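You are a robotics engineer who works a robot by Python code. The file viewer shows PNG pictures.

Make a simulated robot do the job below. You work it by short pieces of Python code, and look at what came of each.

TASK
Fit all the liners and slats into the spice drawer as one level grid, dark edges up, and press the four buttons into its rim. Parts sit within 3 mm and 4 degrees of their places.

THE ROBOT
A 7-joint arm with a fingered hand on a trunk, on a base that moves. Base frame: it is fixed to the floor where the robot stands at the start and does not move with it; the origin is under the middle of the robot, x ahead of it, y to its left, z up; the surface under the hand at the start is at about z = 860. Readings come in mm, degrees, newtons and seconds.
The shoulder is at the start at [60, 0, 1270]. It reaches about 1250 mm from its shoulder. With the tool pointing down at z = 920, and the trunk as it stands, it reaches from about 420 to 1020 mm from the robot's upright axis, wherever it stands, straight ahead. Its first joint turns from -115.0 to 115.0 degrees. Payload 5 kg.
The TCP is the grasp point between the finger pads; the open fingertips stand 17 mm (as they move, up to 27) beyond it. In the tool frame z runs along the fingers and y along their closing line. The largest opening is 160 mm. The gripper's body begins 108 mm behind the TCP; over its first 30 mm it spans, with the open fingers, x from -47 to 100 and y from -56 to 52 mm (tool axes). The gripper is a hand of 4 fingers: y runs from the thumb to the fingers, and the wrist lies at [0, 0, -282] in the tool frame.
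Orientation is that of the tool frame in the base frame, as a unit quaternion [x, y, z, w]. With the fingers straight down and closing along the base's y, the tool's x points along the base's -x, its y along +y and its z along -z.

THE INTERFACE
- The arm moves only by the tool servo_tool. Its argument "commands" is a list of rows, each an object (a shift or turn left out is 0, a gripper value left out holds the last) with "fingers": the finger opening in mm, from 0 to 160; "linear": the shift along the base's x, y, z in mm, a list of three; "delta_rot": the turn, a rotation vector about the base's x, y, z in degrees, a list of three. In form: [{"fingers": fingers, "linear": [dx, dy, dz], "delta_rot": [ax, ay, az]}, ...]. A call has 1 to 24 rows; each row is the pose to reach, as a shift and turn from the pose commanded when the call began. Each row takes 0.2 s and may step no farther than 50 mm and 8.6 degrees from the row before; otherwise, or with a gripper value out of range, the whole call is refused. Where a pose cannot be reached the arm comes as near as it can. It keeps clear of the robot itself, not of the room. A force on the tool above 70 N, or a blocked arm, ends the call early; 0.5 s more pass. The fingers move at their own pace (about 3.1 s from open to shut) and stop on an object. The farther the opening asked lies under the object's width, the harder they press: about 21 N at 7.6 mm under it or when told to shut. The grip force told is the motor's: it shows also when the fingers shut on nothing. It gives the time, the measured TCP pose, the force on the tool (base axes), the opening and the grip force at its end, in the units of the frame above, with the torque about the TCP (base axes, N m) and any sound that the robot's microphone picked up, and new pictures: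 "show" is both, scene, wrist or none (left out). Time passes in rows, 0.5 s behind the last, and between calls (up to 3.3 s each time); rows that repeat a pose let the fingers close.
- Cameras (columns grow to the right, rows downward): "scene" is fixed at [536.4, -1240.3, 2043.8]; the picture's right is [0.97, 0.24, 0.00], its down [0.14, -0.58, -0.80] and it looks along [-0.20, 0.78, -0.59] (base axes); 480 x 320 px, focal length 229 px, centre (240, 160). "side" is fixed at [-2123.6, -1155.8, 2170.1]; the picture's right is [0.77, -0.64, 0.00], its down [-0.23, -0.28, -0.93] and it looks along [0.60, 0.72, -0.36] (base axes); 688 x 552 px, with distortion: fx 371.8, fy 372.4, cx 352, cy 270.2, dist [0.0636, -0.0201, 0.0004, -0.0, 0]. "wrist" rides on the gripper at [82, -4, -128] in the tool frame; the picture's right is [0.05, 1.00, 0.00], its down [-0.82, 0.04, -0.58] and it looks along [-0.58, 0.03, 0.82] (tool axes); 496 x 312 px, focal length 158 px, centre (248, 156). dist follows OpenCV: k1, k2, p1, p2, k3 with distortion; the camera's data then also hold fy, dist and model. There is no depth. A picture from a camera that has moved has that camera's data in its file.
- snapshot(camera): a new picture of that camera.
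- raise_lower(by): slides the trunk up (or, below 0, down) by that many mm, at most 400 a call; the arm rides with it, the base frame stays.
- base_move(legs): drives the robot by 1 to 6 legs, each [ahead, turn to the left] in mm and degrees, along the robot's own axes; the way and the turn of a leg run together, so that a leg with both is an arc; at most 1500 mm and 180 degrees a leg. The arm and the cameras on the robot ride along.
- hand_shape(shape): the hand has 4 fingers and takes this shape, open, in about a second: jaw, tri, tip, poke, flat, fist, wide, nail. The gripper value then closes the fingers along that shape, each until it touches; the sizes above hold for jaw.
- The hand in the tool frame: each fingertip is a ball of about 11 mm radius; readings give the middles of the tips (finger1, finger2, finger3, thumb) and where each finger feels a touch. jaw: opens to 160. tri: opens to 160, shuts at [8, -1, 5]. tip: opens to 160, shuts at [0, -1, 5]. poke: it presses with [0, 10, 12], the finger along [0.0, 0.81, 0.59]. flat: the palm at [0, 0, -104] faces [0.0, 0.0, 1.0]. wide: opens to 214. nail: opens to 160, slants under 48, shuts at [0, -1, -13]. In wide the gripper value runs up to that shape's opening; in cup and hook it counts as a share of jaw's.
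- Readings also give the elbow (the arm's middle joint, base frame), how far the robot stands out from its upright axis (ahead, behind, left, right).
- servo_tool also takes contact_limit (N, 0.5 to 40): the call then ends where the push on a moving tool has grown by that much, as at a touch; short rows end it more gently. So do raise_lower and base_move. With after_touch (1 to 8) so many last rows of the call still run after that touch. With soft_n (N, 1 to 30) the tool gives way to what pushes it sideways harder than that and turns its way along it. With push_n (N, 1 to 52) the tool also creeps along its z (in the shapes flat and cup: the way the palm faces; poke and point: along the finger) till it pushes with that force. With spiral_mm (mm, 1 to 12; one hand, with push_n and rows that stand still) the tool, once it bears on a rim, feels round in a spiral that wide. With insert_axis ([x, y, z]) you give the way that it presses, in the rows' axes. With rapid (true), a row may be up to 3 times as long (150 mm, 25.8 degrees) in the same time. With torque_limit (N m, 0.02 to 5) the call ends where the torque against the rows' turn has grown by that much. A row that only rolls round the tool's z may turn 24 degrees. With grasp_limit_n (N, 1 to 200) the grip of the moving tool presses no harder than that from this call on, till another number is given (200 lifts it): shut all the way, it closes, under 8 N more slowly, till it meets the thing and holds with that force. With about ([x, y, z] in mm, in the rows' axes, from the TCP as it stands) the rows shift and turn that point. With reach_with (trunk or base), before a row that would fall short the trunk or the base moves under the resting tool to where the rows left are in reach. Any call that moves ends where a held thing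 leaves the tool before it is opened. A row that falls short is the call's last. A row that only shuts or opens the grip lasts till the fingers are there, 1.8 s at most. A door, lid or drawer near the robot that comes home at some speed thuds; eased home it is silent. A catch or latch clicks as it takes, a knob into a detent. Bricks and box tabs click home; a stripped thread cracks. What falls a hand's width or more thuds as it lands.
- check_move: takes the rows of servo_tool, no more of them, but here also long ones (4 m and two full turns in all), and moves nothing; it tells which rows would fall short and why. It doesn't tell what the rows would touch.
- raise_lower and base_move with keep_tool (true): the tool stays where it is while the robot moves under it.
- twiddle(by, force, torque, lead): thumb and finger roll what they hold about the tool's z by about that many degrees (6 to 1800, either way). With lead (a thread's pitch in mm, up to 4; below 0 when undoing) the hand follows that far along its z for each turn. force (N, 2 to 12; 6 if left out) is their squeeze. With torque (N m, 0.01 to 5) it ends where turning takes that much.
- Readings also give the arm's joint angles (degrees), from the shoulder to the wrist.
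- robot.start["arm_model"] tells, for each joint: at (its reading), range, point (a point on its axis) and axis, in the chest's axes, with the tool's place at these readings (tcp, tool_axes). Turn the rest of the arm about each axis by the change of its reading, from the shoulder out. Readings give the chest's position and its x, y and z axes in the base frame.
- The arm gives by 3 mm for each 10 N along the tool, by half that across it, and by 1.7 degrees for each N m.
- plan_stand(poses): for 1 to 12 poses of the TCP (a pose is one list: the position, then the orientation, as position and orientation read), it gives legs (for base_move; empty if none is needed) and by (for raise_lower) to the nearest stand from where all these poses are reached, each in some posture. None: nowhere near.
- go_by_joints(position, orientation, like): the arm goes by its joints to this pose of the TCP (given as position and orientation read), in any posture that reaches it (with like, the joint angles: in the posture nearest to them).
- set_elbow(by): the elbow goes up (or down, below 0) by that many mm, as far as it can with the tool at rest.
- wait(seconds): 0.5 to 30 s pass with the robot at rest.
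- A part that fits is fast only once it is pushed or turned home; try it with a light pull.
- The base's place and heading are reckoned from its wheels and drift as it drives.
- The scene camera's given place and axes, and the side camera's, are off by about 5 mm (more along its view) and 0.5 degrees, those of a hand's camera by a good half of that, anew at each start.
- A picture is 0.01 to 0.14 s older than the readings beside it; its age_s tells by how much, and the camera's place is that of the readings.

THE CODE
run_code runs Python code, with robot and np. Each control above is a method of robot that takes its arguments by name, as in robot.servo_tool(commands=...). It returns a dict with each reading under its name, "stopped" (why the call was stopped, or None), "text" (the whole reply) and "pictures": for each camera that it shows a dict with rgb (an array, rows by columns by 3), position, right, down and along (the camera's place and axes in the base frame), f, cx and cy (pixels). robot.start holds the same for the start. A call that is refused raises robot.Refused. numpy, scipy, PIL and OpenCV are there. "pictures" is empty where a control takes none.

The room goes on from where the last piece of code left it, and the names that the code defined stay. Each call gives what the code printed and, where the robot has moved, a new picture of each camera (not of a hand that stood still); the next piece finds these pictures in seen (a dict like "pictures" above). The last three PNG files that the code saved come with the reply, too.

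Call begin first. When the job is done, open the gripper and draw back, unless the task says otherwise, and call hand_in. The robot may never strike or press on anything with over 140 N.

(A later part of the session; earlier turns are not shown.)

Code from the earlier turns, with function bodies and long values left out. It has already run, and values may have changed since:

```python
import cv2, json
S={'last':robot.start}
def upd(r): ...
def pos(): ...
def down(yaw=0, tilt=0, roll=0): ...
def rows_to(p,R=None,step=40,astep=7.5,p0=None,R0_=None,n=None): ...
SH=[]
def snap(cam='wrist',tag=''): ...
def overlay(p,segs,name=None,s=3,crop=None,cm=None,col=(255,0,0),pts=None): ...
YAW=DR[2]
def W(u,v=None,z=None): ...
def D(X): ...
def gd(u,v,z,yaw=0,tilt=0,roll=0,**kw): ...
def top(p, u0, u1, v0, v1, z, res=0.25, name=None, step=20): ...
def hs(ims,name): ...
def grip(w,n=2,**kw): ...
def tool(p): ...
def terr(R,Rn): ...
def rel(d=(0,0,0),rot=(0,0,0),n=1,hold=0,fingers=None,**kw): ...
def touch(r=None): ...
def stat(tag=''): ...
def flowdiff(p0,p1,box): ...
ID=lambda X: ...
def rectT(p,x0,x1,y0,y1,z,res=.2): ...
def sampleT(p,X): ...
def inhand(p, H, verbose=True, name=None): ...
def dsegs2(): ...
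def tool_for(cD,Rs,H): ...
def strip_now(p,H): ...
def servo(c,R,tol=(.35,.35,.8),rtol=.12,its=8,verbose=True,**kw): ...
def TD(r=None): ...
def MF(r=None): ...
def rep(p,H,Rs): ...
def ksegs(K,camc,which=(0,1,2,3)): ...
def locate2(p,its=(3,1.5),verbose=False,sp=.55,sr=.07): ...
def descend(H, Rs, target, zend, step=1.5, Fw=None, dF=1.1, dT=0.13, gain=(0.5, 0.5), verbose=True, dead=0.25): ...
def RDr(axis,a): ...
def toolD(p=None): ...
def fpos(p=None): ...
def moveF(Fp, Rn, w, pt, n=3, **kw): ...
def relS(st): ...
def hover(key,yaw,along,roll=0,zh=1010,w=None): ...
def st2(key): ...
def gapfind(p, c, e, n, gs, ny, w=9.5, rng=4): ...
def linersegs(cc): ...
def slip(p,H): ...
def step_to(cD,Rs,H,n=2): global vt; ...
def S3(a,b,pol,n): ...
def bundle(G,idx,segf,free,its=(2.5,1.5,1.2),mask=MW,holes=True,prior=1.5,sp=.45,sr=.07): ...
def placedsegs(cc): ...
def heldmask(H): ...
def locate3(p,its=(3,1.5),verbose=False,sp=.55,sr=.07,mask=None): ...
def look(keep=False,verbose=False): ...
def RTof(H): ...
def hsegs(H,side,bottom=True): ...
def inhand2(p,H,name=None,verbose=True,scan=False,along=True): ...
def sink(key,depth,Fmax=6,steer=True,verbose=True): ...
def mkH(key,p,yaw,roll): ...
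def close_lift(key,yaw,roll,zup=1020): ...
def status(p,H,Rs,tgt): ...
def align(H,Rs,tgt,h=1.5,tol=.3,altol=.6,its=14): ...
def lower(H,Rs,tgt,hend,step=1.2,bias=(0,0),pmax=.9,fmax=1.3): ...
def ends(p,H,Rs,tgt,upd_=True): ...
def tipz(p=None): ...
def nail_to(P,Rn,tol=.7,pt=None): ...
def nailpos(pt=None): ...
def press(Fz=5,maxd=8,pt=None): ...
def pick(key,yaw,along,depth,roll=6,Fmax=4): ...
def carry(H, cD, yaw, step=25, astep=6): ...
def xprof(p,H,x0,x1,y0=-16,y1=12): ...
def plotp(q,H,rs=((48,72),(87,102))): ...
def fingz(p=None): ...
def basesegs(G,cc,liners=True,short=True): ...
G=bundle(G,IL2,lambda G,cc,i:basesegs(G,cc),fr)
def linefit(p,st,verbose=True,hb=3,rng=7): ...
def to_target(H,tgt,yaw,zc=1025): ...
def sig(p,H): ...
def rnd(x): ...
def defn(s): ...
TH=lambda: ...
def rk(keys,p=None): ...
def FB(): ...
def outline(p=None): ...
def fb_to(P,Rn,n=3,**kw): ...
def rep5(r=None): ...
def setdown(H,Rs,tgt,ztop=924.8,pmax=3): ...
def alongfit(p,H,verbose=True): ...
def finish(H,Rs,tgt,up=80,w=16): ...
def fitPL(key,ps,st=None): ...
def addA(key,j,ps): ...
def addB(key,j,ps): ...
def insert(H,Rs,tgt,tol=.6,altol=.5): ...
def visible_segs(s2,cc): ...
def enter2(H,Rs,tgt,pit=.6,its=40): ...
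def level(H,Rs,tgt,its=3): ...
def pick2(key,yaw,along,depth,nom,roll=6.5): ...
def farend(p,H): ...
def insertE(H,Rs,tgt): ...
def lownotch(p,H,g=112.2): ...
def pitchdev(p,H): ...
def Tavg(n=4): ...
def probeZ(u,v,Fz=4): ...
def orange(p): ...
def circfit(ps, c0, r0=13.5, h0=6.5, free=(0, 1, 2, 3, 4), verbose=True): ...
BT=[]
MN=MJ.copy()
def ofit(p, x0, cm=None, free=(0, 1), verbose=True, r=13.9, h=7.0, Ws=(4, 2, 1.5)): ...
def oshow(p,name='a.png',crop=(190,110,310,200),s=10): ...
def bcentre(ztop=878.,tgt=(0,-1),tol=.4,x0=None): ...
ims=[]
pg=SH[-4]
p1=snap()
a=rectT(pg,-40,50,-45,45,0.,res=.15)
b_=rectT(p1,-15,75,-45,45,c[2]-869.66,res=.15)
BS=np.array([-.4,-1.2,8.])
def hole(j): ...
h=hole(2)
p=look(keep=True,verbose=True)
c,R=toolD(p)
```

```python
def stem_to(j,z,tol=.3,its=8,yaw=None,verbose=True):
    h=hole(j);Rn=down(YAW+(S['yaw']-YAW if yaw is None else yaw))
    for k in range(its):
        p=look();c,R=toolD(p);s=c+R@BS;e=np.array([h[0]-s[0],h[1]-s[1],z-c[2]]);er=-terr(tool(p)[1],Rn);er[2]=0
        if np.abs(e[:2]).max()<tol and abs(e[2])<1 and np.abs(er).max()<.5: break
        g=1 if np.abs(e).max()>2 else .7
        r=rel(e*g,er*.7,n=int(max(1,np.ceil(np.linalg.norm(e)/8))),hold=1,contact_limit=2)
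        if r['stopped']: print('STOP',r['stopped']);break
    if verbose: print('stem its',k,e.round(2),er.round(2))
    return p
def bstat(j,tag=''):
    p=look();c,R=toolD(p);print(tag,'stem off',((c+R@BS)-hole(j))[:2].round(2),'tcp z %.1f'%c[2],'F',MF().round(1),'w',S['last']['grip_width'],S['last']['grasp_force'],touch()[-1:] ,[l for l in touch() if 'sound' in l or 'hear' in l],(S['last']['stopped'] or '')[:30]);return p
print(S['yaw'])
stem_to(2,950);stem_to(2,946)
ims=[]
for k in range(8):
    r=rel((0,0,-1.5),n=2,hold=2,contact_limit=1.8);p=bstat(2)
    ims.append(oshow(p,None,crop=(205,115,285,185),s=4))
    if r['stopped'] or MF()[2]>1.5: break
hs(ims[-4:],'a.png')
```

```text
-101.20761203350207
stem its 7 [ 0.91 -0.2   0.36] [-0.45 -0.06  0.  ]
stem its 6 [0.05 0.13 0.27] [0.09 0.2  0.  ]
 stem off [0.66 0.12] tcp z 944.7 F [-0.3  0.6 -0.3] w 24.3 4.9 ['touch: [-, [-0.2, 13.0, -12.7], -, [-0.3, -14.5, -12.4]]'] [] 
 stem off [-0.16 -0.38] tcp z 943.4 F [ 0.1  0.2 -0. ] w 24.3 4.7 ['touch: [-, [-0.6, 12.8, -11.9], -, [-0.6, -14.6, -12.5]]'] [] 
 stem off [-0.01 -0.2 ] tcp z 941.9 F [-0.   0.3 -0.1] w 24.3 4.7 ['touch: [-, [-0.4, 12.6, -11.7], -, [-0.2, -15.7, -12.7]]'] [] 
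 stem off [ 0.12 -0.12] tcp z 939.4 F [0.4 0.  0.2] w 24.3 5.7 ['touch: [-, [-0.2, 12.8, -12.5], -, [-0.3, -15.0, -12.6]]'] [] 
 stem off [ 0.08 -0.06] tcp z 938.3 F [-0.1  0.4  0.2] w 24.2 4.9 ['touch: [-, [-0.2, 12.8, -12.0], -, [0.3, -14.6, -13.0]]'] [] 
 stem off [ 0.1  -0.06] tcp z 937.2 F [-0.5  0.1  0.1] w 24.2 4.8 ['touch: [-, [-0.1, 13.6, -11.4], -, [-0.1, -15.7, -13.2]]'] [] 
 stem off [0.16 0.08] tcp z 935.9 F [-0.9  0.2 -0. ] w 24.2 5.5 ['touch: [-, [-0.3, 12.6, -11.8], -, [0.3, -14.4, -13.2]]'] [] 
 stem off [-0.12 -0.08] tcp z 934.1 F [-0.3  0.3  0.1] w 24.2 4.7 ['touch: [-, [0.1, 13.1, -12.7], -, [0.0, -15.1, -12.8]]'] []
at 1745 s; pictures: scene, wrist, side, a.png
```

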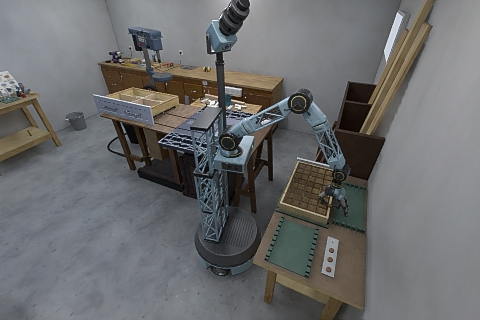

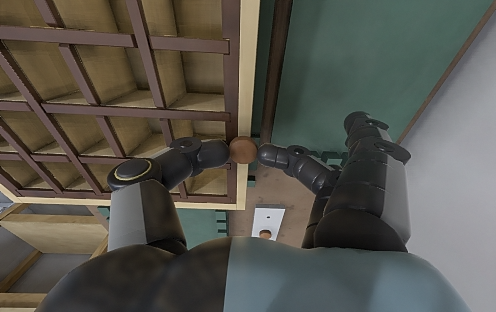

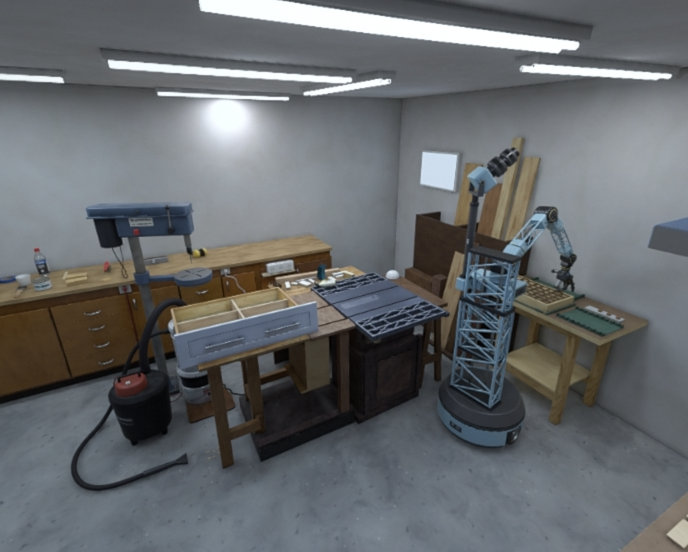

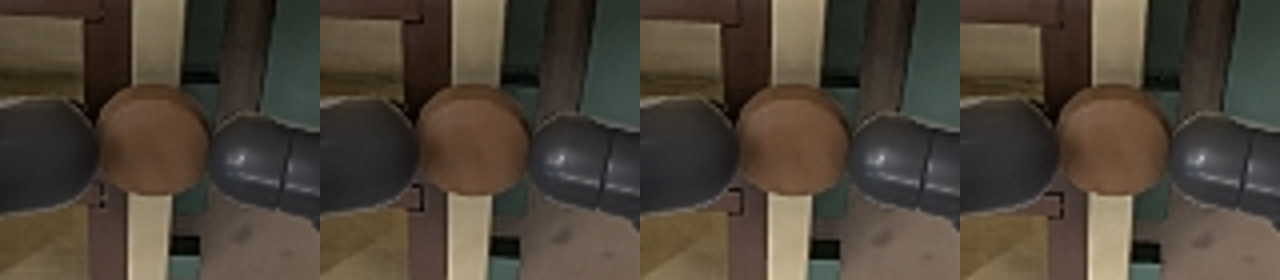

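```python
ims=[]
for k in range(6):
    r=rel((0,0,-1),n=2,hold=2,contact_limit=2);p=bstat(2);print(S['last']['fingertips'])
    ims.append(oshow(p,None,crop=(205,115,285,185),s=4))
    if r['stopped'] or MF()[2]>1.5: break
hs(ims[-4:],'a.png')
```

```text
stem off [ 0.03 -0.06] tcp z 932.5 F [-0.3  0.  -0.3] w 24.2 5.5 ['touch: [-, [-0.3, 13.3, -12.1], -, [-0.2, -14.5, -13.3]]'] [] 
[[30.0, 100.3, 1.8], [-0.7, 21.4, -11.7], [-30.0, 99.9, 1.7], [-0.7, -26.1, -14.3]]
 stem off [ 0.13 -0.66] tcp z 932.3 F [-0.8  0.4  0.1] w 24.2 5.1 ['touch: [-, [-0.4, 12.4, -11.0], -, [0.2, -15.0, -12.8]]'] [] 
[[30.0, 100.3, 1.8], [-0.7, 21.4, -11.7], [-30.0, 99.9, 1.7], [-0.7, -26.1, -14.3]]
 stem off [ 0.1  -0.34] tcp z 931.2 F [-0.8  0.3  0.9] w 24.2 4.9 ['touch: [-, [0.5, 13.1, -12.0], -, [-0.5, -15.6, -12.5]]'] [] 
[[30.0, 100.3, 1.8], [-0.7, 21.4, -11.7], [-30.0, 99.9, 1.7], [-0.7, -26.1, -14.3]]
 stem off [ 0.2  -0.04] tcp z 930.4 F [-0.6  0.2  3. ] w 24.4 5.3 ['touch: [-, [0.0, 12.4, -13.5], -, [0.0, -15.4, -13.7]]'] [] 
[[30.0, 100.3, 1.8], [0.1, 21.6, -13.2], [-30.0, 99.9, 1.7], [-0.7, -26.1, -14.3]]
at 1749 s; pictures: scene, wrist, side, a.png
```

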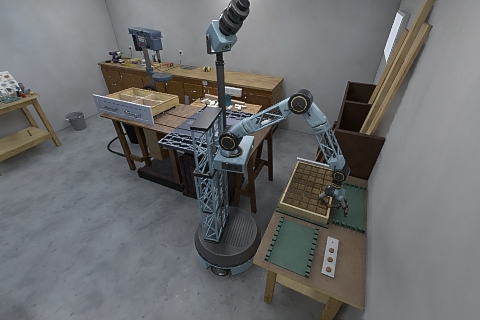

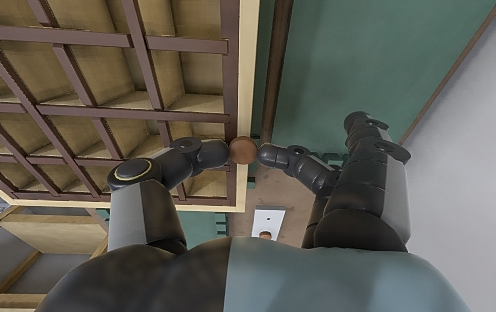

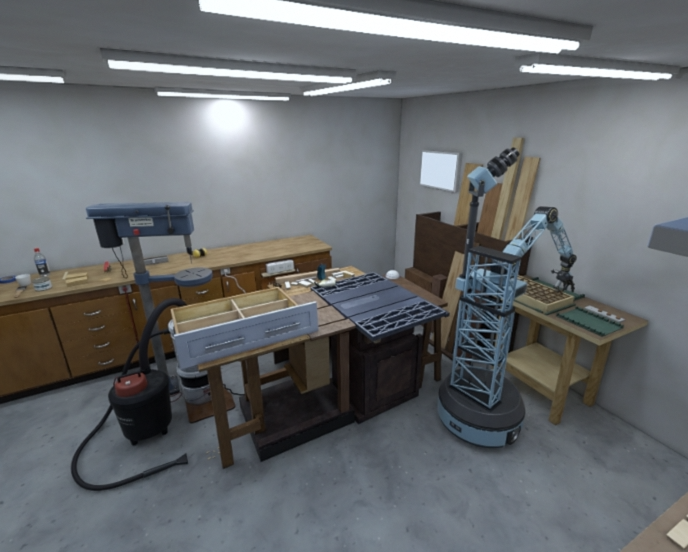

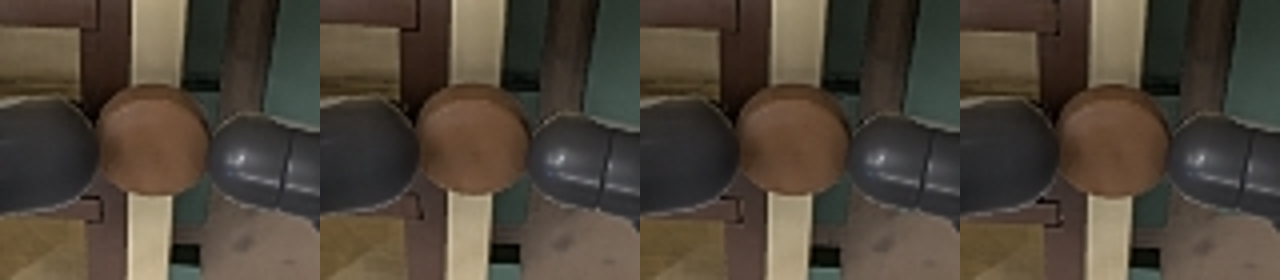

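```python
rel((0,0,.5),hold=1);grip(42,5);stat();print(S['last']['fingertips'])
rel((0,0,14),n=4,hold=1);S['filled']=[2]
VV=[]
for d in [(0,-25,10),(25,45,15),(-60,0,0)]:
    rel(d,n=4,hold=2);p=look(keep=True,verbose=True);VV.append(p)
hs([top(p,120,172,-174,-122,941,res=.12,step=10) for p in VV],'a.png')
```

```text
[ 149.78 -148.87  931.2 ] w 42.1 gf 0.1 T [0.01, -0.01, 0.0] ['mean force: [0.05, 0.06, 0.47]'] 
[[29.7, 125.1, -15.1], [0.3, 32.3, -11.7], [-29.8, 124.0, -14.1], [0.3, -33.9, -13.7]]
locate n 189 5 0 dv [-0.62 -0.73  0.34  0.26  0.    0.12] sd [0.16 0.37 0.21 0.13 0.05 0.04] mad 0.25
locate n 228 0 0 dv [-0.56 -0.5   0.21  0.28  0.04  0.01] sd [0.15 0.3  0.26 0.08 0.05 0.04] mad 0.22
locate n 238 0 1 dv [-0.65 -0.41  0.13  0.21  0.05  0.03] sd [0.18 0.28 0.18 0.07 0.05 0.04] mad 0.18
at 1757 s; pictures: scene, wrist, side, a.png
```

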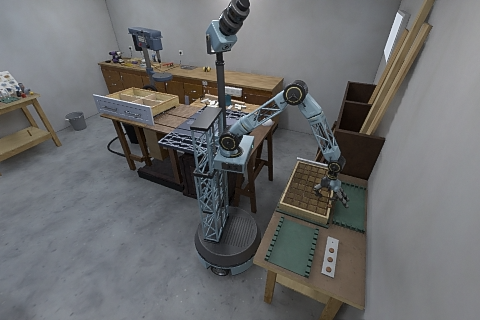

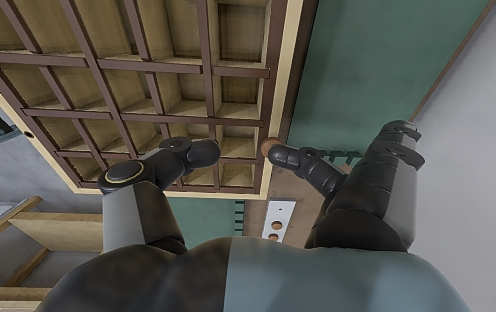

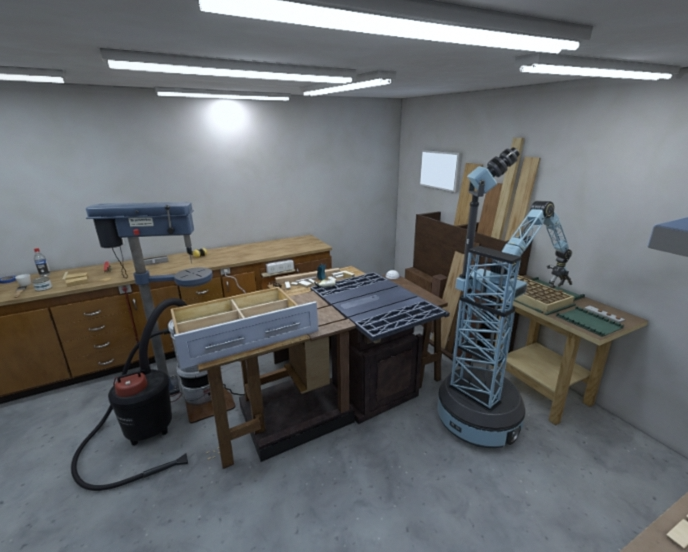

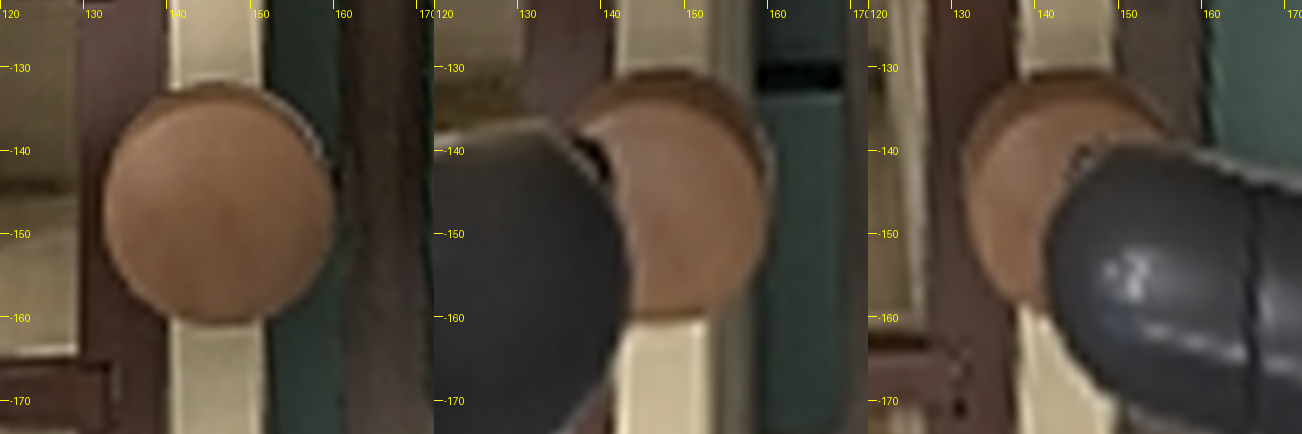

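```python
def bpick(k):
    b=BT[k]
    cur=D(pos())
    if cur[2]<985: rel((0,0,990-cur[2]),n=4)
    gd(b[0]+1,b[1],990,-90,step=30)
    gd(b[0]+1,b[1],930,-90,step=25,fingers=42);gd(b[0]+1,b[1],896,-90,step=12,hold=2)
    p,x=bcentre(879.,tgt=(-.3,-1.3))
    rel((0,0,-12),n=3,hold=1,contact_limit=3)
    p,x=bcentre(879.,tgt=(-.3,-1.3))
    r=rel((0,0,-18),n=18,contact_limit=2);stat('down')
    assert abs(D(pos())[2]-870)<2.5
    p=snap();x=ofit(p,[0,-1,-9.4],free=(0,1))
    if abs(x[0]+.4)>.7 or abs(x[1]+1.4)>1.5:
        rel((0,0,2),hold=1);bcentre(879.,tgt=(-.3,-1.3));r=rel((0,0,-5),n=6,contact_limit=2);stat('down');p=snap();x=ofit(p,[0,-1,-9.4],free=(0,1))
    upd(robot.servo_tool(commands=[dict(fingers=42)]*3,push_n=3))
    upd(robot.servo_tool(commands=[dict(fingers=0)]*8,push_n=3,grasp_limit_n=5));stat('shut');print(S['last']['fingertips'])
    pg=snap();xg=ofit(pg,[-.3,-1.2,-9.5],free=(0,1));ims=[oshow(pg,None,crop=(205,120,285,185),s=6)]
    for dz in (6,8,8):
        r=rel((0,0,dz),n=2,hold=1)
        if r['stopped']: print(r['stopped']);break
    stat('up');p=snap();x=ofit(p,[-.3,-1.2,-9.5],free=(0,1));ims.append(oshow(p,None,crop=(205,120,285,185),s=6))
    hs(ims,'a.png');return xg,x
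xg,x=bpick(1)
```

```text
centre [-0.51 -1.31 16.38] [ 208.  -419.1  895.4] [-0.05  0.13 -0.25]
centre [-0.16 -1.69  5.04] [ 207.8 -419.6  884. ] [-0.01  0.23 -0.24]
down [ 208.58 -420.93  869.6 ] w 41.3 gf 0.0 T [0.03, -0.06, -0.02] ['touch: [-, [0.6, 24.6, -1.6], -, -]'] stopped in row 18: the force on the tool changed by as much as was asked; the commanded pose now lies on the row's line, as far along as the tool got
ofit [ 1.11 -2.28 -9.4   0.    0.   13.9   7.  ] mad 0.10 49
centre [-0.07 -0.99 -7.85] [ 206.7 -419.9  871.2] [-0.02  0.04 -0.26]
down [ 209.05 -419.21  870.2 ] w 41.6 gf 0.0 T [0.01, -0.02, 0.0] ['touch: [-, [2.5, 25.0, -0.9], -, -]'] stopped in row 5: the force on the tool changed by as much as was asked; the commanded pose now lies on the row's line, as far along as the tool got
ofit [ 0.2  -1.74 -9.4   0.    0.   13.9   7.  ] mad 0.15 46
shut [ 208.13 -419.7   868.4 ] w 24.3 gf 5.1 T [-0.11, -0.18, 0.02] ['mean force: [-0.1, -0.04, 3.0]', 'touch: [[30.2, 106.0, 9.4], [-0.5, 12.6, -12.0], [-30.0, 102.9, 9.5], [-1.1, -17.3, -10.4]]'] 
[[30.0, 106.2, -0.2], [-0.2, 21.4, -12.6], [-30.1, 103.4, -0.4], [-0.3, -25.6, -14.8]]
ofit [-1.01 -1.6  -9.5   0.    0.   13.9   7.  ] mad 0.19 36
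up [ 208.01 -418.6   889.7 ] w 24.4 gf 5.5 T [0.0, -0.01, -0.01] ['touch: [-, [-0.7, 12.2, -12.1], -, [-0.9, -15.3, -12.9]]'] 
ofit [-0.87 -1.48 -9.5   0.    0.   13.9   7.  ] mad 0.15 54
at 1780 s; pictures: scene, wrist, side, a.png
```

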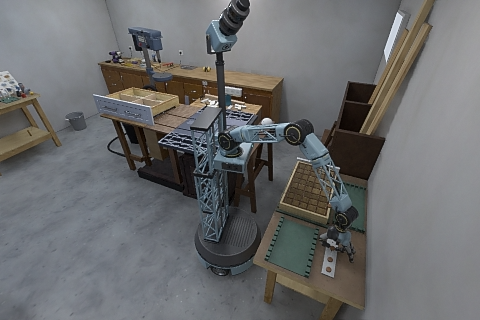

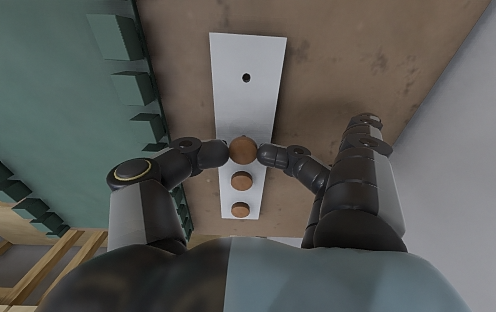

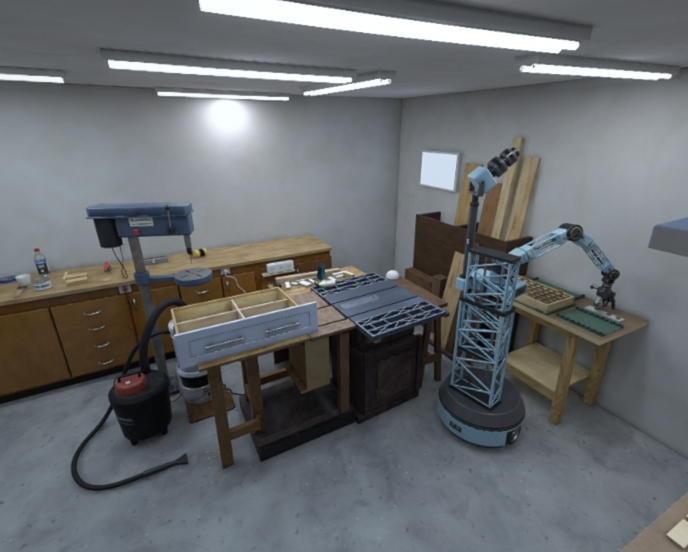

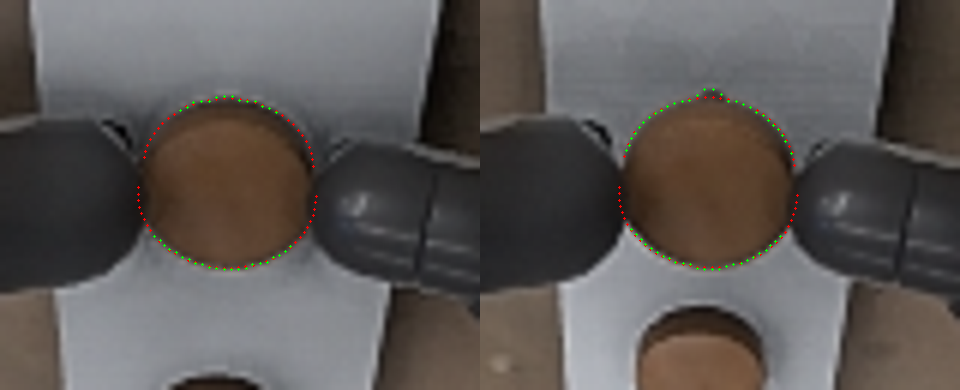

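```python
def bplace(j,yaw):
    h=hole(j);cur=D(pos())
    rel((0,0,995-cur[2]),n=8)
    gd(h[0],h[1],995,yaw,step=25)
    gd(h[0],h[1],958,yaw,step=10,hold=2);stat('over')
    assert 23<S['last']['grip_width']<26
    p=look(verbose=True)
    stem_to(j,950,tol=.8);stem_to(j,945)
    ims=[]
    for k in range(16):
        p=look();c,R=toolD(p);e=(hole(j)-(c+R@BS))[:2];e=np.where(np.abs(e)>.35,e*.6,0)
        r=rel((*e,-1.5 if c[2]>934 else -.9),n=2,hold=2,contact_limit=2);p=bstat(j)
        ims.append(oshow(p,None,crop=(205,115,285,185),s=4))
        if r['stopped'] or MF()[2]>1.6: break
    hs([ims[0]]+ims[-3:],'a.png');return toolD(p)[0][2]
BS=np.array([-.35,-1.5,8.])
bplace(3,-90)
```

```text
over [145.8  138.23 956.5 ] w 23.4 gf 4.3 T [-0.02, -0.04, 0.03] ['mean force: [0.07, -0.02, -0.13]', 'touch: [-, [0.1, 12.2, -11.7], -, [-0.9, -16.0, -12.1]]'] 
locate n 257 0 0 dv [-1.01  0.43  1.29  0.02 -0.11  0.15] sd [0.16 0.2  0.24 0.05 0.06 0.04] mad 0.19
stem its 4 [0.21 0.11 0.14] [ 0.15 -0.12  0.  ]
stem its 1 [ 0.22 -0.1   0.05] [ 0.19 -0.07  0.  ]
 stem off [-0.1  0.4] tcp z 943.1 F [-0.2  0.6 -0.2] w 23.2 5.2 ['touch: [-, [-0.4, 13.2, -11.8], -, [-1.5, -15.3, -11.7]]'] [] 
 stem off [0.07 0.65] tcp z 941.2 F [-0.3 -0.3 -0.2] w 23.2 5.2 ['touch: [-, [0.1, 13.1, -12.4], -, [-0.4, -15.4, -11.9]]'] [] 
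 stem off [-0.32 -0.44] tcp z 940.2 F [-0.1  0.4  0.1] w 24.0 4.9 ['touch: [-, [-1.2, 12.2, -12.4], -, [-0.9, -15.8, -11.4]]'] [] 
 stem off [0.12 0.16] tcp z 938.7 F [-1.6 -0.1  0.6] w 24.1 4.7 ['touch: [-, [-1.8, 12.7, -12.8], -, [-0.9, -15.7, -12.7]]'] [] 
 stem off [ 0.28 -0.37] tcp z 937.4 F [-2.1  0.5  0.6] w 24.1 4.9 ['touch: [-, [-0.7, 12.5, -13.7], -, [-1.5, -15.7, -13.6]]'] [] 
 stem off [ 0.25 -0.07] tcp z 935.5 F [-0.9  0.   0.4] w 23.4 5.0 ['touch: [-, [-1.1, 11.8, -12.5], -, [-1.0, -15.5, -13.2]]'] [] 
 stem off [0.21 0.12] tcp z 934.4 F [-0.5  0.2  0.1] w 23.4 4.9 ['touch: [-, [-0.7, 12.5, -12.1], -, [-0.8, -16.0, -12.4]]'] [] 
 stem off [0.2 0.3] tcp z 933.2 F [-0.7  0.3  0. ] w 23.4 4.4 ['touch: [-, [-1.4, 13.2, -12.2], -, [-1.0, -15.6, -13.2]]'] [] 
 stem off [-0.08  0.26] tcp z 931.9 F [-0.2  0.1 -0.1] w 23.4 5.3 ['touch: [-, [-2.1, 11.7, -12.1], -, [-0.8, -15.9, -12.0]]'] [] 
 stem off [0.16 0.31] tcp z 931.4 F [-0.4  0.5  0.6] w 23.5 5.0 ['touch: [-, [-1.4, 11.8, -12.2], -, [-1.7, -16.2, -13.0]]'] [] stopped in row 3: the force on
at 1802 s; pictures: scene, wrist, side, a.png
```

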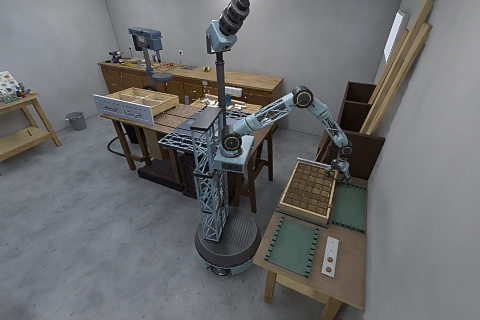

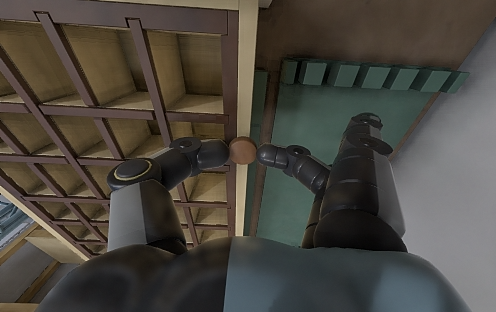

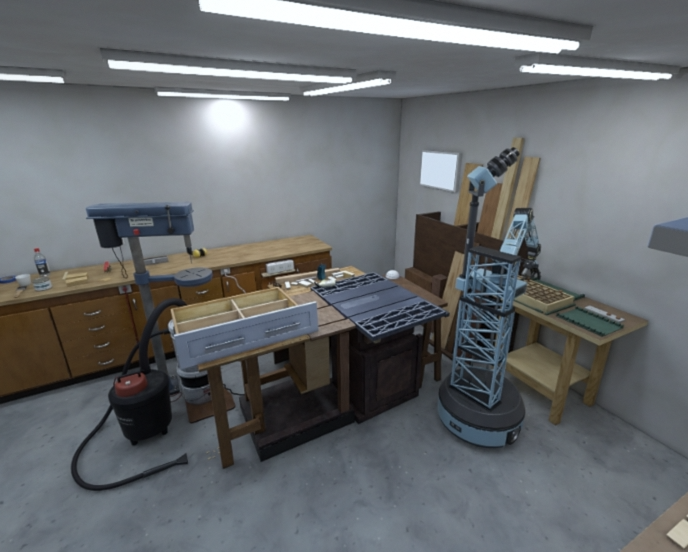

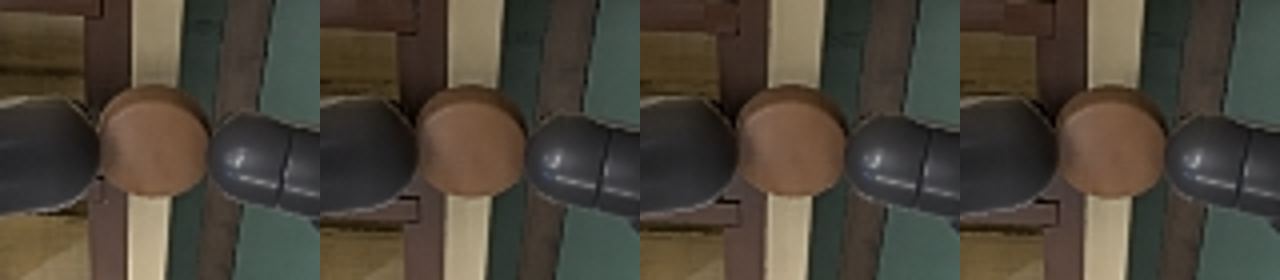

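```python
def brelease(j,dv):
    grip(42,5);stat('open');rel((0,0,16),n=4,hold=1);S['filled'].append(j)
    rel((0,dv,10),n=4,hold=2);p=look(keep=True,verbose=True);h=hole(j)
    top(p,h[0]-26,h[0]+26,h[1]-26,h[1]+26,941,res=.1,step=10,name='b.png');return p
brelease(3,-25)
for j in (0,1):
    h=hole(j);print(robot.check_move(commands=rows_to(W(h[0],h[1],990),down(YAW-180),n=8))['text'])
xg,x=bpick(2)
```

```text
open [147.77 141.17 930.5 ] w 41.4 gf 0.1 T [-0.01, 0.03, 0.01] ['mean force: [-0.13, 0.18, 0.4]'] 
locate n 258 0 0 dv [-1.24  0.23  1.96  0.01 -0.1   0.13] sd [0.14 0.21 0.25 0.05 0.06 0.04] mad 0.17
every row is in reach
fingertips at the last pose, as now bent (base frame): [[573.0, -205.0, 1005.0], [562.0, -108.0, 1002.0], [514.0, -193.0, 1005.0], [574.0, -44.0, 1004.0]]
every row is in reach
fingertips at the last pose, as now bent (base frame): [[629.0, 78.0, 1005.0], [618.0, 175.0, 1002.0], [570.0, 90.0, 1005.0], [630.0, 239.0, 1004.0]]
centre [-0.96 -1.66 14.87] [ 207.8 -478.1  893.9] [ 0.17 -0.09 -0.18]
centre [-0.04 -1.05  3.06] [ 207.6 -479.3  882.1] [ 0.18 -0.13 -0.17]
down [ 208.69 -479.63  869.4 ] w 41.5 gf 0.1 T [-0.05, -0.02, 0.02] ['touch: [-, [-2.4, 24.8, -1.1], -, -]'] stopped in row 16: the force on the tool changed by as much as was asked; the commanded pose now lies on the row's line, as far along as the tool got
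ofit [ 0.03 -2.   -9.4   0.    0.   13.9   7.  ] mad 0.10 47
shut [ 208.59 -479.65  869.  ] w 24.2 gf 4.7 T [-0.09, -0.18, 0.02] ['mean force: [0.24, 0.43, 2.66]', 'touch: [[30.1, 104.3, 10.0], [0.0, 11.9, -11.5], [-29.8, 101.9, 10.3], [-1.4, -18.9, -10.9]]'] 
[[30.2, 104.1, -0.1], [0.1, 21.6, -12.1], [-29.9, 102.4, 1.1], [0.0, -27.4, -14.8]]
ofit [-0.81 -1.69 -9.5   0.    0.   13.9   7.  ] mad 0.11 34
up [ 207.96 -480.59  889.7 ] w 23.9 gf 5.4 T [-0.01, 0.0, 0.02] ['touch: [-, [0.2, 12.2, -12.2], -, [-0.4, -15.9, -13.4]]'] 
ofit [-0.76 -1.62 -9.5   0.    0.   13.9   7.  ] mad 0.10 56
at 1828 s; pictures: scene, wrist, side, b.png, a.png
```

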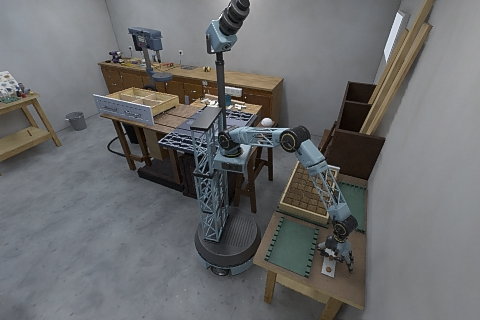

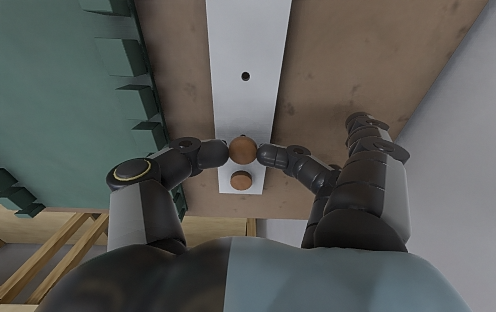

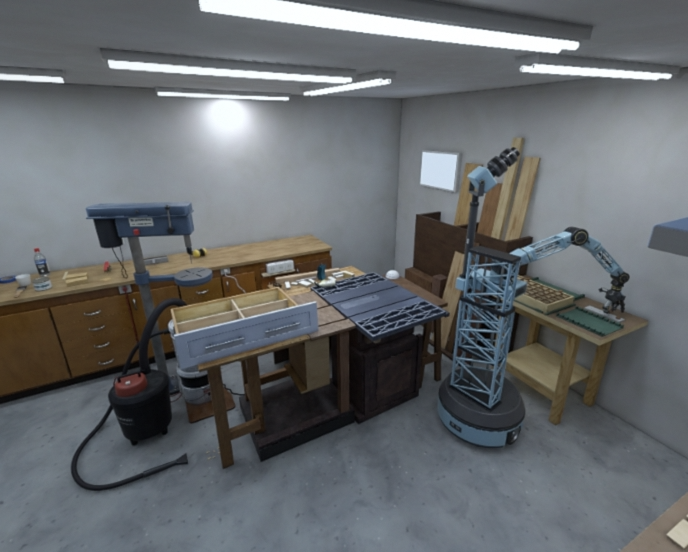

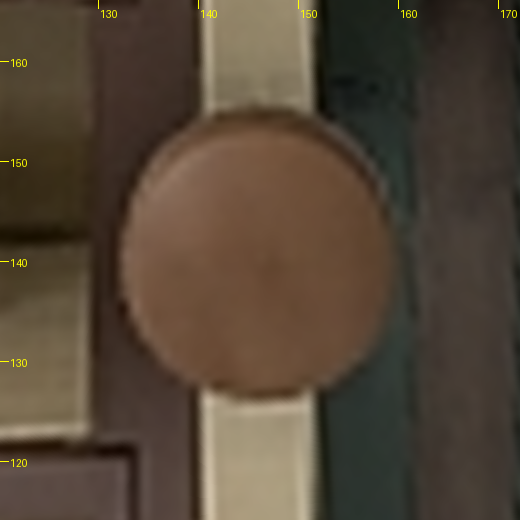

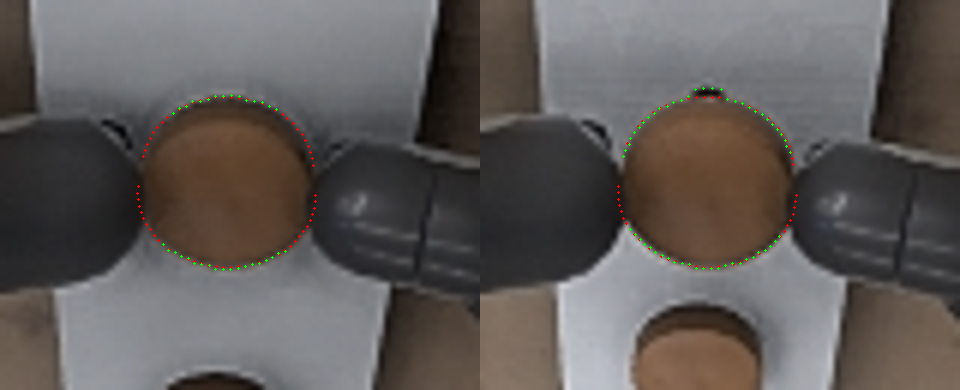

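```python
BS=np.array([-.4,-1.6,8.])
rel((0,0,110),n=9)
gd(40,-150,1005,-90,step=25)
gd(-20,-40,1005,-270,step=25,astep=6);stat();print(S['last']['joint angles'] if 'joint angles' in S['last'] else '',[l for l in S['last']['text'].split('\n') if 'allow' in l or 'elbow' in l])
h=hole(1);gd(h[0],h[1]+22,990,-270,step=25);gd(h[0],h[1]+22,958,-270,step=10,hold=2);stat()
p=look(keep=True,verbose=True);c,R=toolD(p);print(c,terr(tool(p)[1],down(YAW-270)))
top(p,h[0]-20,h[0]+20,h[1]-20,h[1]+20,931.8,res=.07,name='b.png',step=5)
ofit(p,[-.76,-1.6,-9.5],free=(0,1),Ws=(1.5,));oshow(p,'a.png',crop=(205,100,285,185),s=7)
```

```text
[ -20.42  -41.1  1004.  ] w 24.2 gf 4.7 T [0.04, 0.0, -0.01] ['touch: [-, [-0.2, 13.1, -11.9], -, [-1.6, -15.6, -12.7]]'] 
[-41.7, 42.5, -51.2, 123.0, 53.8, 40.7, 144.2] ['elbow: [468.4, 212.5, 1618.6]', "joints allow a turn about the tool's z of: [40.0, -360.0]"]
 [-145.12  161.22  959.1 ] w 22.1 gf 4.6 T [0.0, 0.04, 0.0] ['mean force: [-0.29, 0.2, 0.02]', 'touch: [-, [-1.1, 12.2, -10.9], -, [-1.1, -16.5, -12.5]]'] 
locate n 300 7 0 dv [-0.64 -1.2   0.19 -0.12 -0.04  0.17] sd [0.13 0.26 0.2  0.07 0.05 0.03] mad 0.22
[-146.24  160.13  959.  ] [ 0.03 -0.18 -0.05]
ofit [-0.33 -1.54 -9.5   0.    0.   13.9   7.  ] mad 0.11 22
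at 1845 s; pictures: scene, wrist, side, b.png, a.png
```

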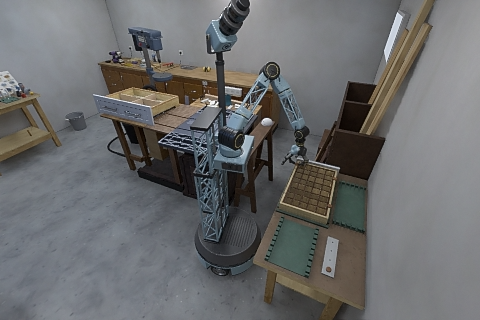

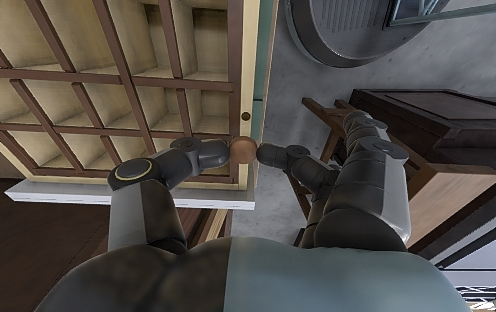

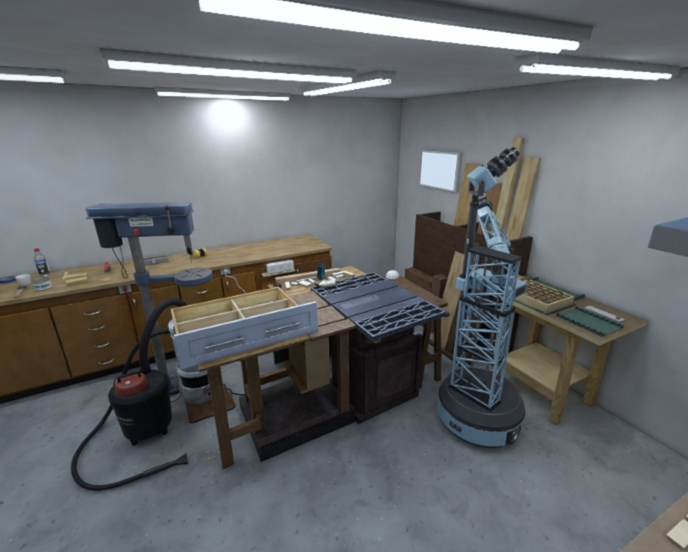

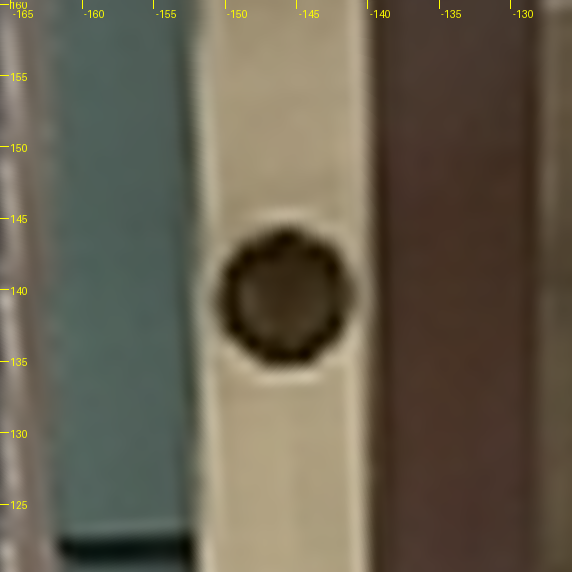

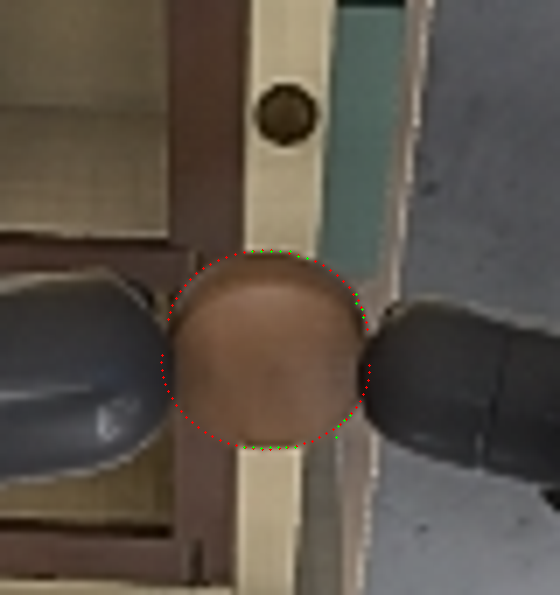

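```python
HO={0:np.zeros(3),1:np.array([0,-.6,0]),2:np.zeros(3),3:np.zeros(3)}
def hole(j): return np.array([G['hu%d'%j],G['hv%d'%j],931.8])+HO[j]
BS=np.array([-.3,-1.55,8.])
def binsert(j):
    ims=[]
    for k in range(16):
        p=look();c,R=toolD(p);e=(hole(j)-(c+R@BS))[:2];e=np.where(np.abs(e)>.35,e*.6,0)
        r=rel((*e,-1.5 if c[2]>934 else -.9),n=2,hold=1,contact_limit=2);p=bstat(j)
        ims.append(oshow(p,None,crop=(205,115,285,185),s=4))
        if r['stopped'] or MF()[2]>1.8: break
    hs([ims[0]]+ims[-3:],'a.png');return toolD(p)[0][2]
stem_to(1,947,tol=.4,its=5);stat();print(S['last']['fingertips'])
binsert(1)
```

```text
stem its 4 [-0.25 -0.31 -0.06] [-0.16 -0.37  0.  ]
 [-146.59  140.34  947.5 ] w 22.1 gf 5.1 T [0.02, 0.01, 0.03] ['touch: [-, [-1.2, 12.0, -11.3], -, [-1.0, -15.4, -11.8]]'] 
[[29.8, 100.1, 2.1], [-0.4, 21.2, -10.9], [-29.7, 99.5, 1.6], [0.0, -25.9, -14.0]]
 stem off [-0.33  0.25] tcp z 945.5 F [-0.8  0.  -0.6] w 22.1 4.9 ['touch: [-, [-0.7, 12.5, -11.9], -, [-1.4, -16.6, -12.0]]'] [] 
 stem off [-0.23  0.46] tcp z 944.4 F [0.3 0.3 0.2] w 21.2 5.1 ['touch: [-, [-0.9, 12.3, -11.2], -, [-1.6, -15.7, -10.0]]'] [] 
 stem off [-0.59 -0.13] tcp z 942.3 F [0.  0.5 1.1] w 21.2 4.8 ['touch: [-, [-1.8, 12.2, -10.7], -, [-0.7, -15.7, -9.4]]'] [] 
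 stem off [-0.16 -0.25] tcp z 940.4 F [ 0.5 -0.2  1. ] w 21.5 4.9 ['touch: [-, [-0.9, 11.3, -11.1], -, [-1.3, -15.7, -9.8]]'] [] 
 stem off [-0.04 -0.04] tcp z 939.5 F [-0.2 -0.1  0.9] w 21.4 5.1 ['touch: [-, [0.1, 12.2, -11.7], -, [-0.7, -16.0, -10.7]]'] [] 
 stem off [0.08 0.26] tcp z 937.3 F [-0.2 -1.4  0. ] w 21.4 5.0 ['touch: [-, [0.6, 12.2, -11.1], -, [-1.4, -16.0, -11.2]]'] [] 
 stem off [ 0.57 -0.58] tcp z 936.0 F [-0.6 -0.4 -0.1] w 21.4 5.5 ['touch: [-, [-0.7, 11.9, -11.3], -, [-0.7, -16.2, -10.5]]'] [] 
 stem off [-0.13 -0.54] tcp z 934.1 F [ 1.1 -1.   1.3] w 21.3 4.4 ['touch: [-, [-1.6, 12.3, -10.6], -, [-1.0, -16.5, -11.3]]'] [] 
 stem off [-0.29 -0.28] tcp z 932.8 F [-0.2 -0.7 -0.2] w 21.2 5.6 ['touch: [-, [-0.1, 12.3, -10.4], -, [-1.3, -16.3, -11.4]]'] [] 
 stem off [-0.17 -0.27] tcp z 932.0 F [-0.5 -1.2  1.2] w 21.0 5.1 ['touch: [-, [-0.2, 12.0, -11.0], -, [-1.0, -16.3, -12.0]]'] [] 
 stem off [-0.23 -0.36] tcp z 931.5 F [-0.4 -0.3  1.2] w 21.8 4.3 ['touch: [-, [-0.3, 12.5, -11.0], -, [-0.4, -16.2, -11.2]]'] [] 
 stem off [-0.2  -0.35] tcp z 931.4 F [ 0.4 -2.1  2.3] w 21.8 5.3 ['touch: [-, [-0.3, 12.1, -10.2], -, [-1.5, -15.6, -12.0]]'] []
at 1859 s; pictures: scene, wrist, side, a.png
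```

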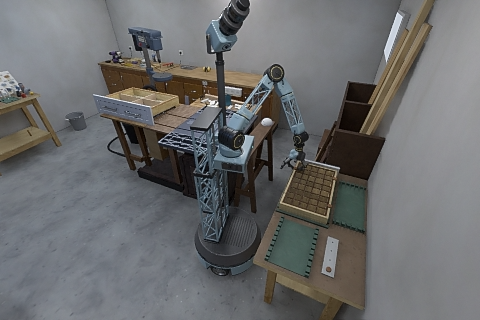

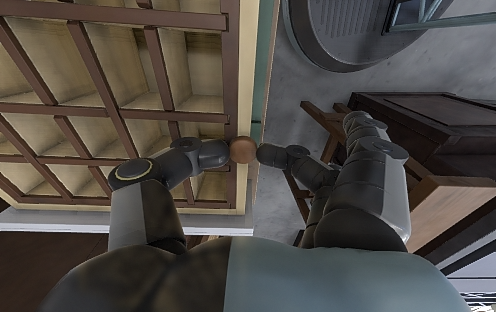

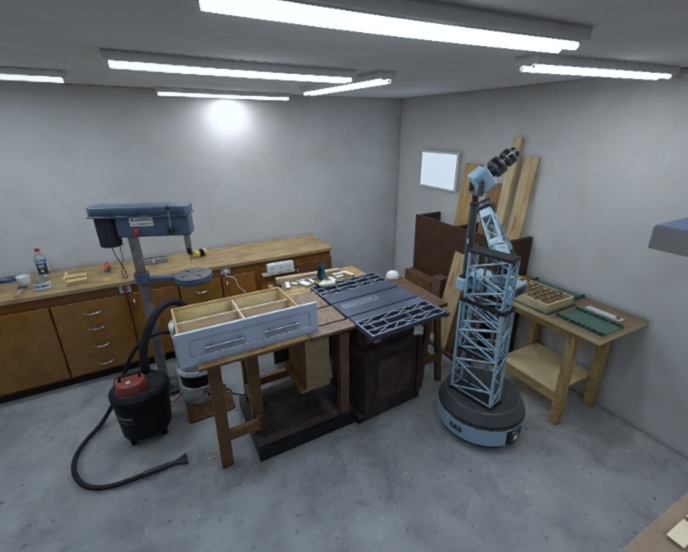

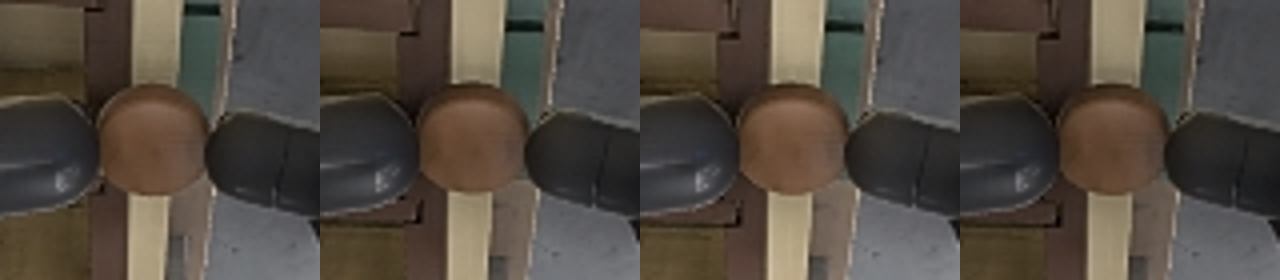

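```python
brelease(1,25)
rel((0,0,45),n=4)
gd(-20,-40,1005,-270,step=25);gd(40,-150,1005,-90,step=25,astep=7)
print([l for l in S['last']['text'].split('\n') if 'allow' in l or 'elbow' in l or 'joint' in l])
gd(150,-350,1000,-90,step=30)
print([l for l in S['last']['text'].split('\n') if 'allow' in l or 'elbow' in l or 'joint' in l])
```

```text
open [-146.61  139.42  931.9 ] w 41.5 gf 0.1 T [0.04, 0.0, -0.02] ['mean force: [-0.04, -0.27, 0.43]'] 
locate n 285 6 0 dv [-0.07 -0.85  0.56 -0.06  0.03  0.18] sd [0.13 0.24 0.21 0.07 0.05 0.04] mad 0.26
['joint angles: [1.3, 34.5, -12.7, 115.3, 14.1, 32.1, -12.4]', 'elbow: [493.3, -18.7, 1654.5]', "joints allow a turn about the tool's z of: [230.0, -230.0]"]
['joint angles: [18.9, 45.1, -12.0, 93.4, 12.4, 42.9, -25.2]', 'elbow: [536.7, -135.8, 1591.5]', "joints allow a turn about the tool's z of: [230.0, -200.0]"]
at 1876 s; pictures: scene, wrist, side, b.png
```

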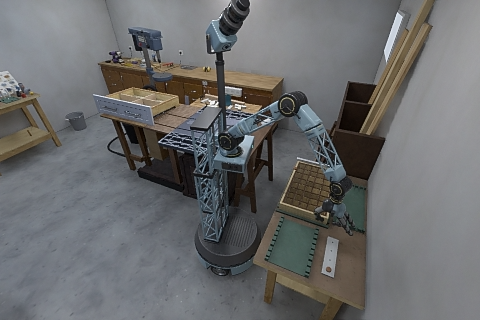

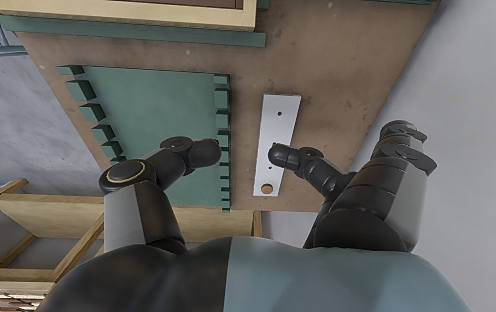

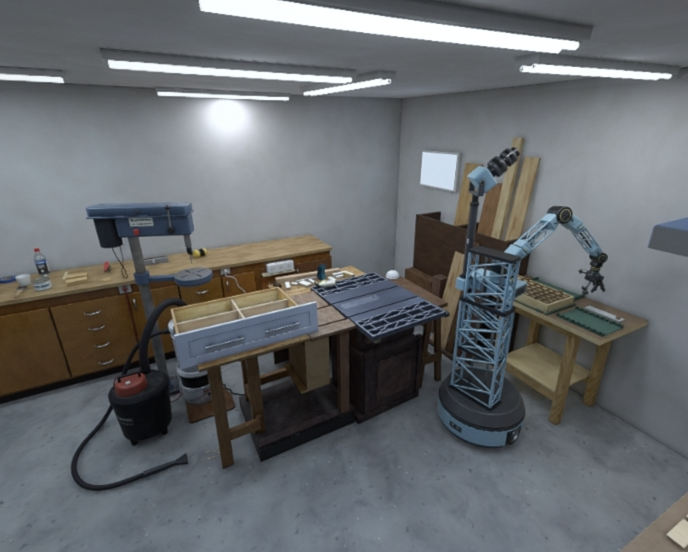

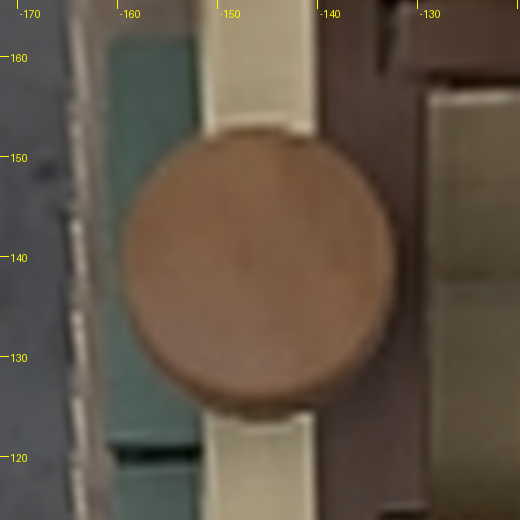

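```python
BT[3][:2]=[206.5,-539.8]
xg,x=bpick(3)
```

```text
centre [-0.43 -0.98 16.64] [ 206.4 -539.4  895.6] [-0.12  0.03  0.17]
centre [ 0.01 -1.67  5.35] [ 207.8 -539.8  884.4] [-0.2  -0.    0.17]
down [ 207.11 -539.58  870.3 ] w 41.6 gf 0.1 T [-0.02, -0.05, 0.01] ['touch: [-, [-4.6, 26.1, -1.5], -, -]'] stopped in row 17: the force on the tool changed by as much as was asked; the commanded pose now lies on the row's line, as far along as the tool got
ofit [ 1.18 -1.7  -9.4   0.    0.   13.9   7.  ] mad 0.10 49
centre [ 0.37 -1.29 -6.77] [ 206.5 -538.5  872.2] [0.38 0.16 0.17]
down [ 208.68 -539.78  870.1 ] w 41.3 gf 0.0 T [-0.02, -0.05, 0.02] ['touch: [-, [-4.2, 25.2, -0.9], -, -]'] stopped in row 6: the force on the tool changed by as much as was asked; the commanded pose now lies on the row's line, as far along as the tool got
ofit [-0.08 -1.86 -9.4   0.    0.   13.9   7.  ] mad 0.11 38
shut [ 209.37 -540.15  869.4 ] w 24.1 gf 4.7 T [-0.03, -0.26, 0.02] ['mean force: [-0.53, -0.08, 2.42]', 'touch: [[30.0, 103.6, 10.3], [-0.1, 11.5, -12.0], [-30.5, 103.1, 8.4], [0.3, -16.7, -11.0]]'] 
[[29.1, 103.2, 0.8], [0.7, 20.9, -11.9], [-30.0, 103.2, 0.3], [0.6, -27.2, -15.3]]
ofit [-0.52 -1.83 -9.5   0.    0.   13.9   7.  ] mad 0.10 35
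up [ 208.11 -539.99  890.6 ] w 24.0 gf 4.9 T [-0.01, 0.0, 0.02] ['touch: [-, [-0.6, 11.7, -11.9], -, [0.2, -15.8, -12.6]]'] 
ofit [-0.42 -1.6  -9.5   0.    0.   13.9   7.  ] mad 0.10 25
at 1896 s; pictures: scene, wrist, side, a.png
```

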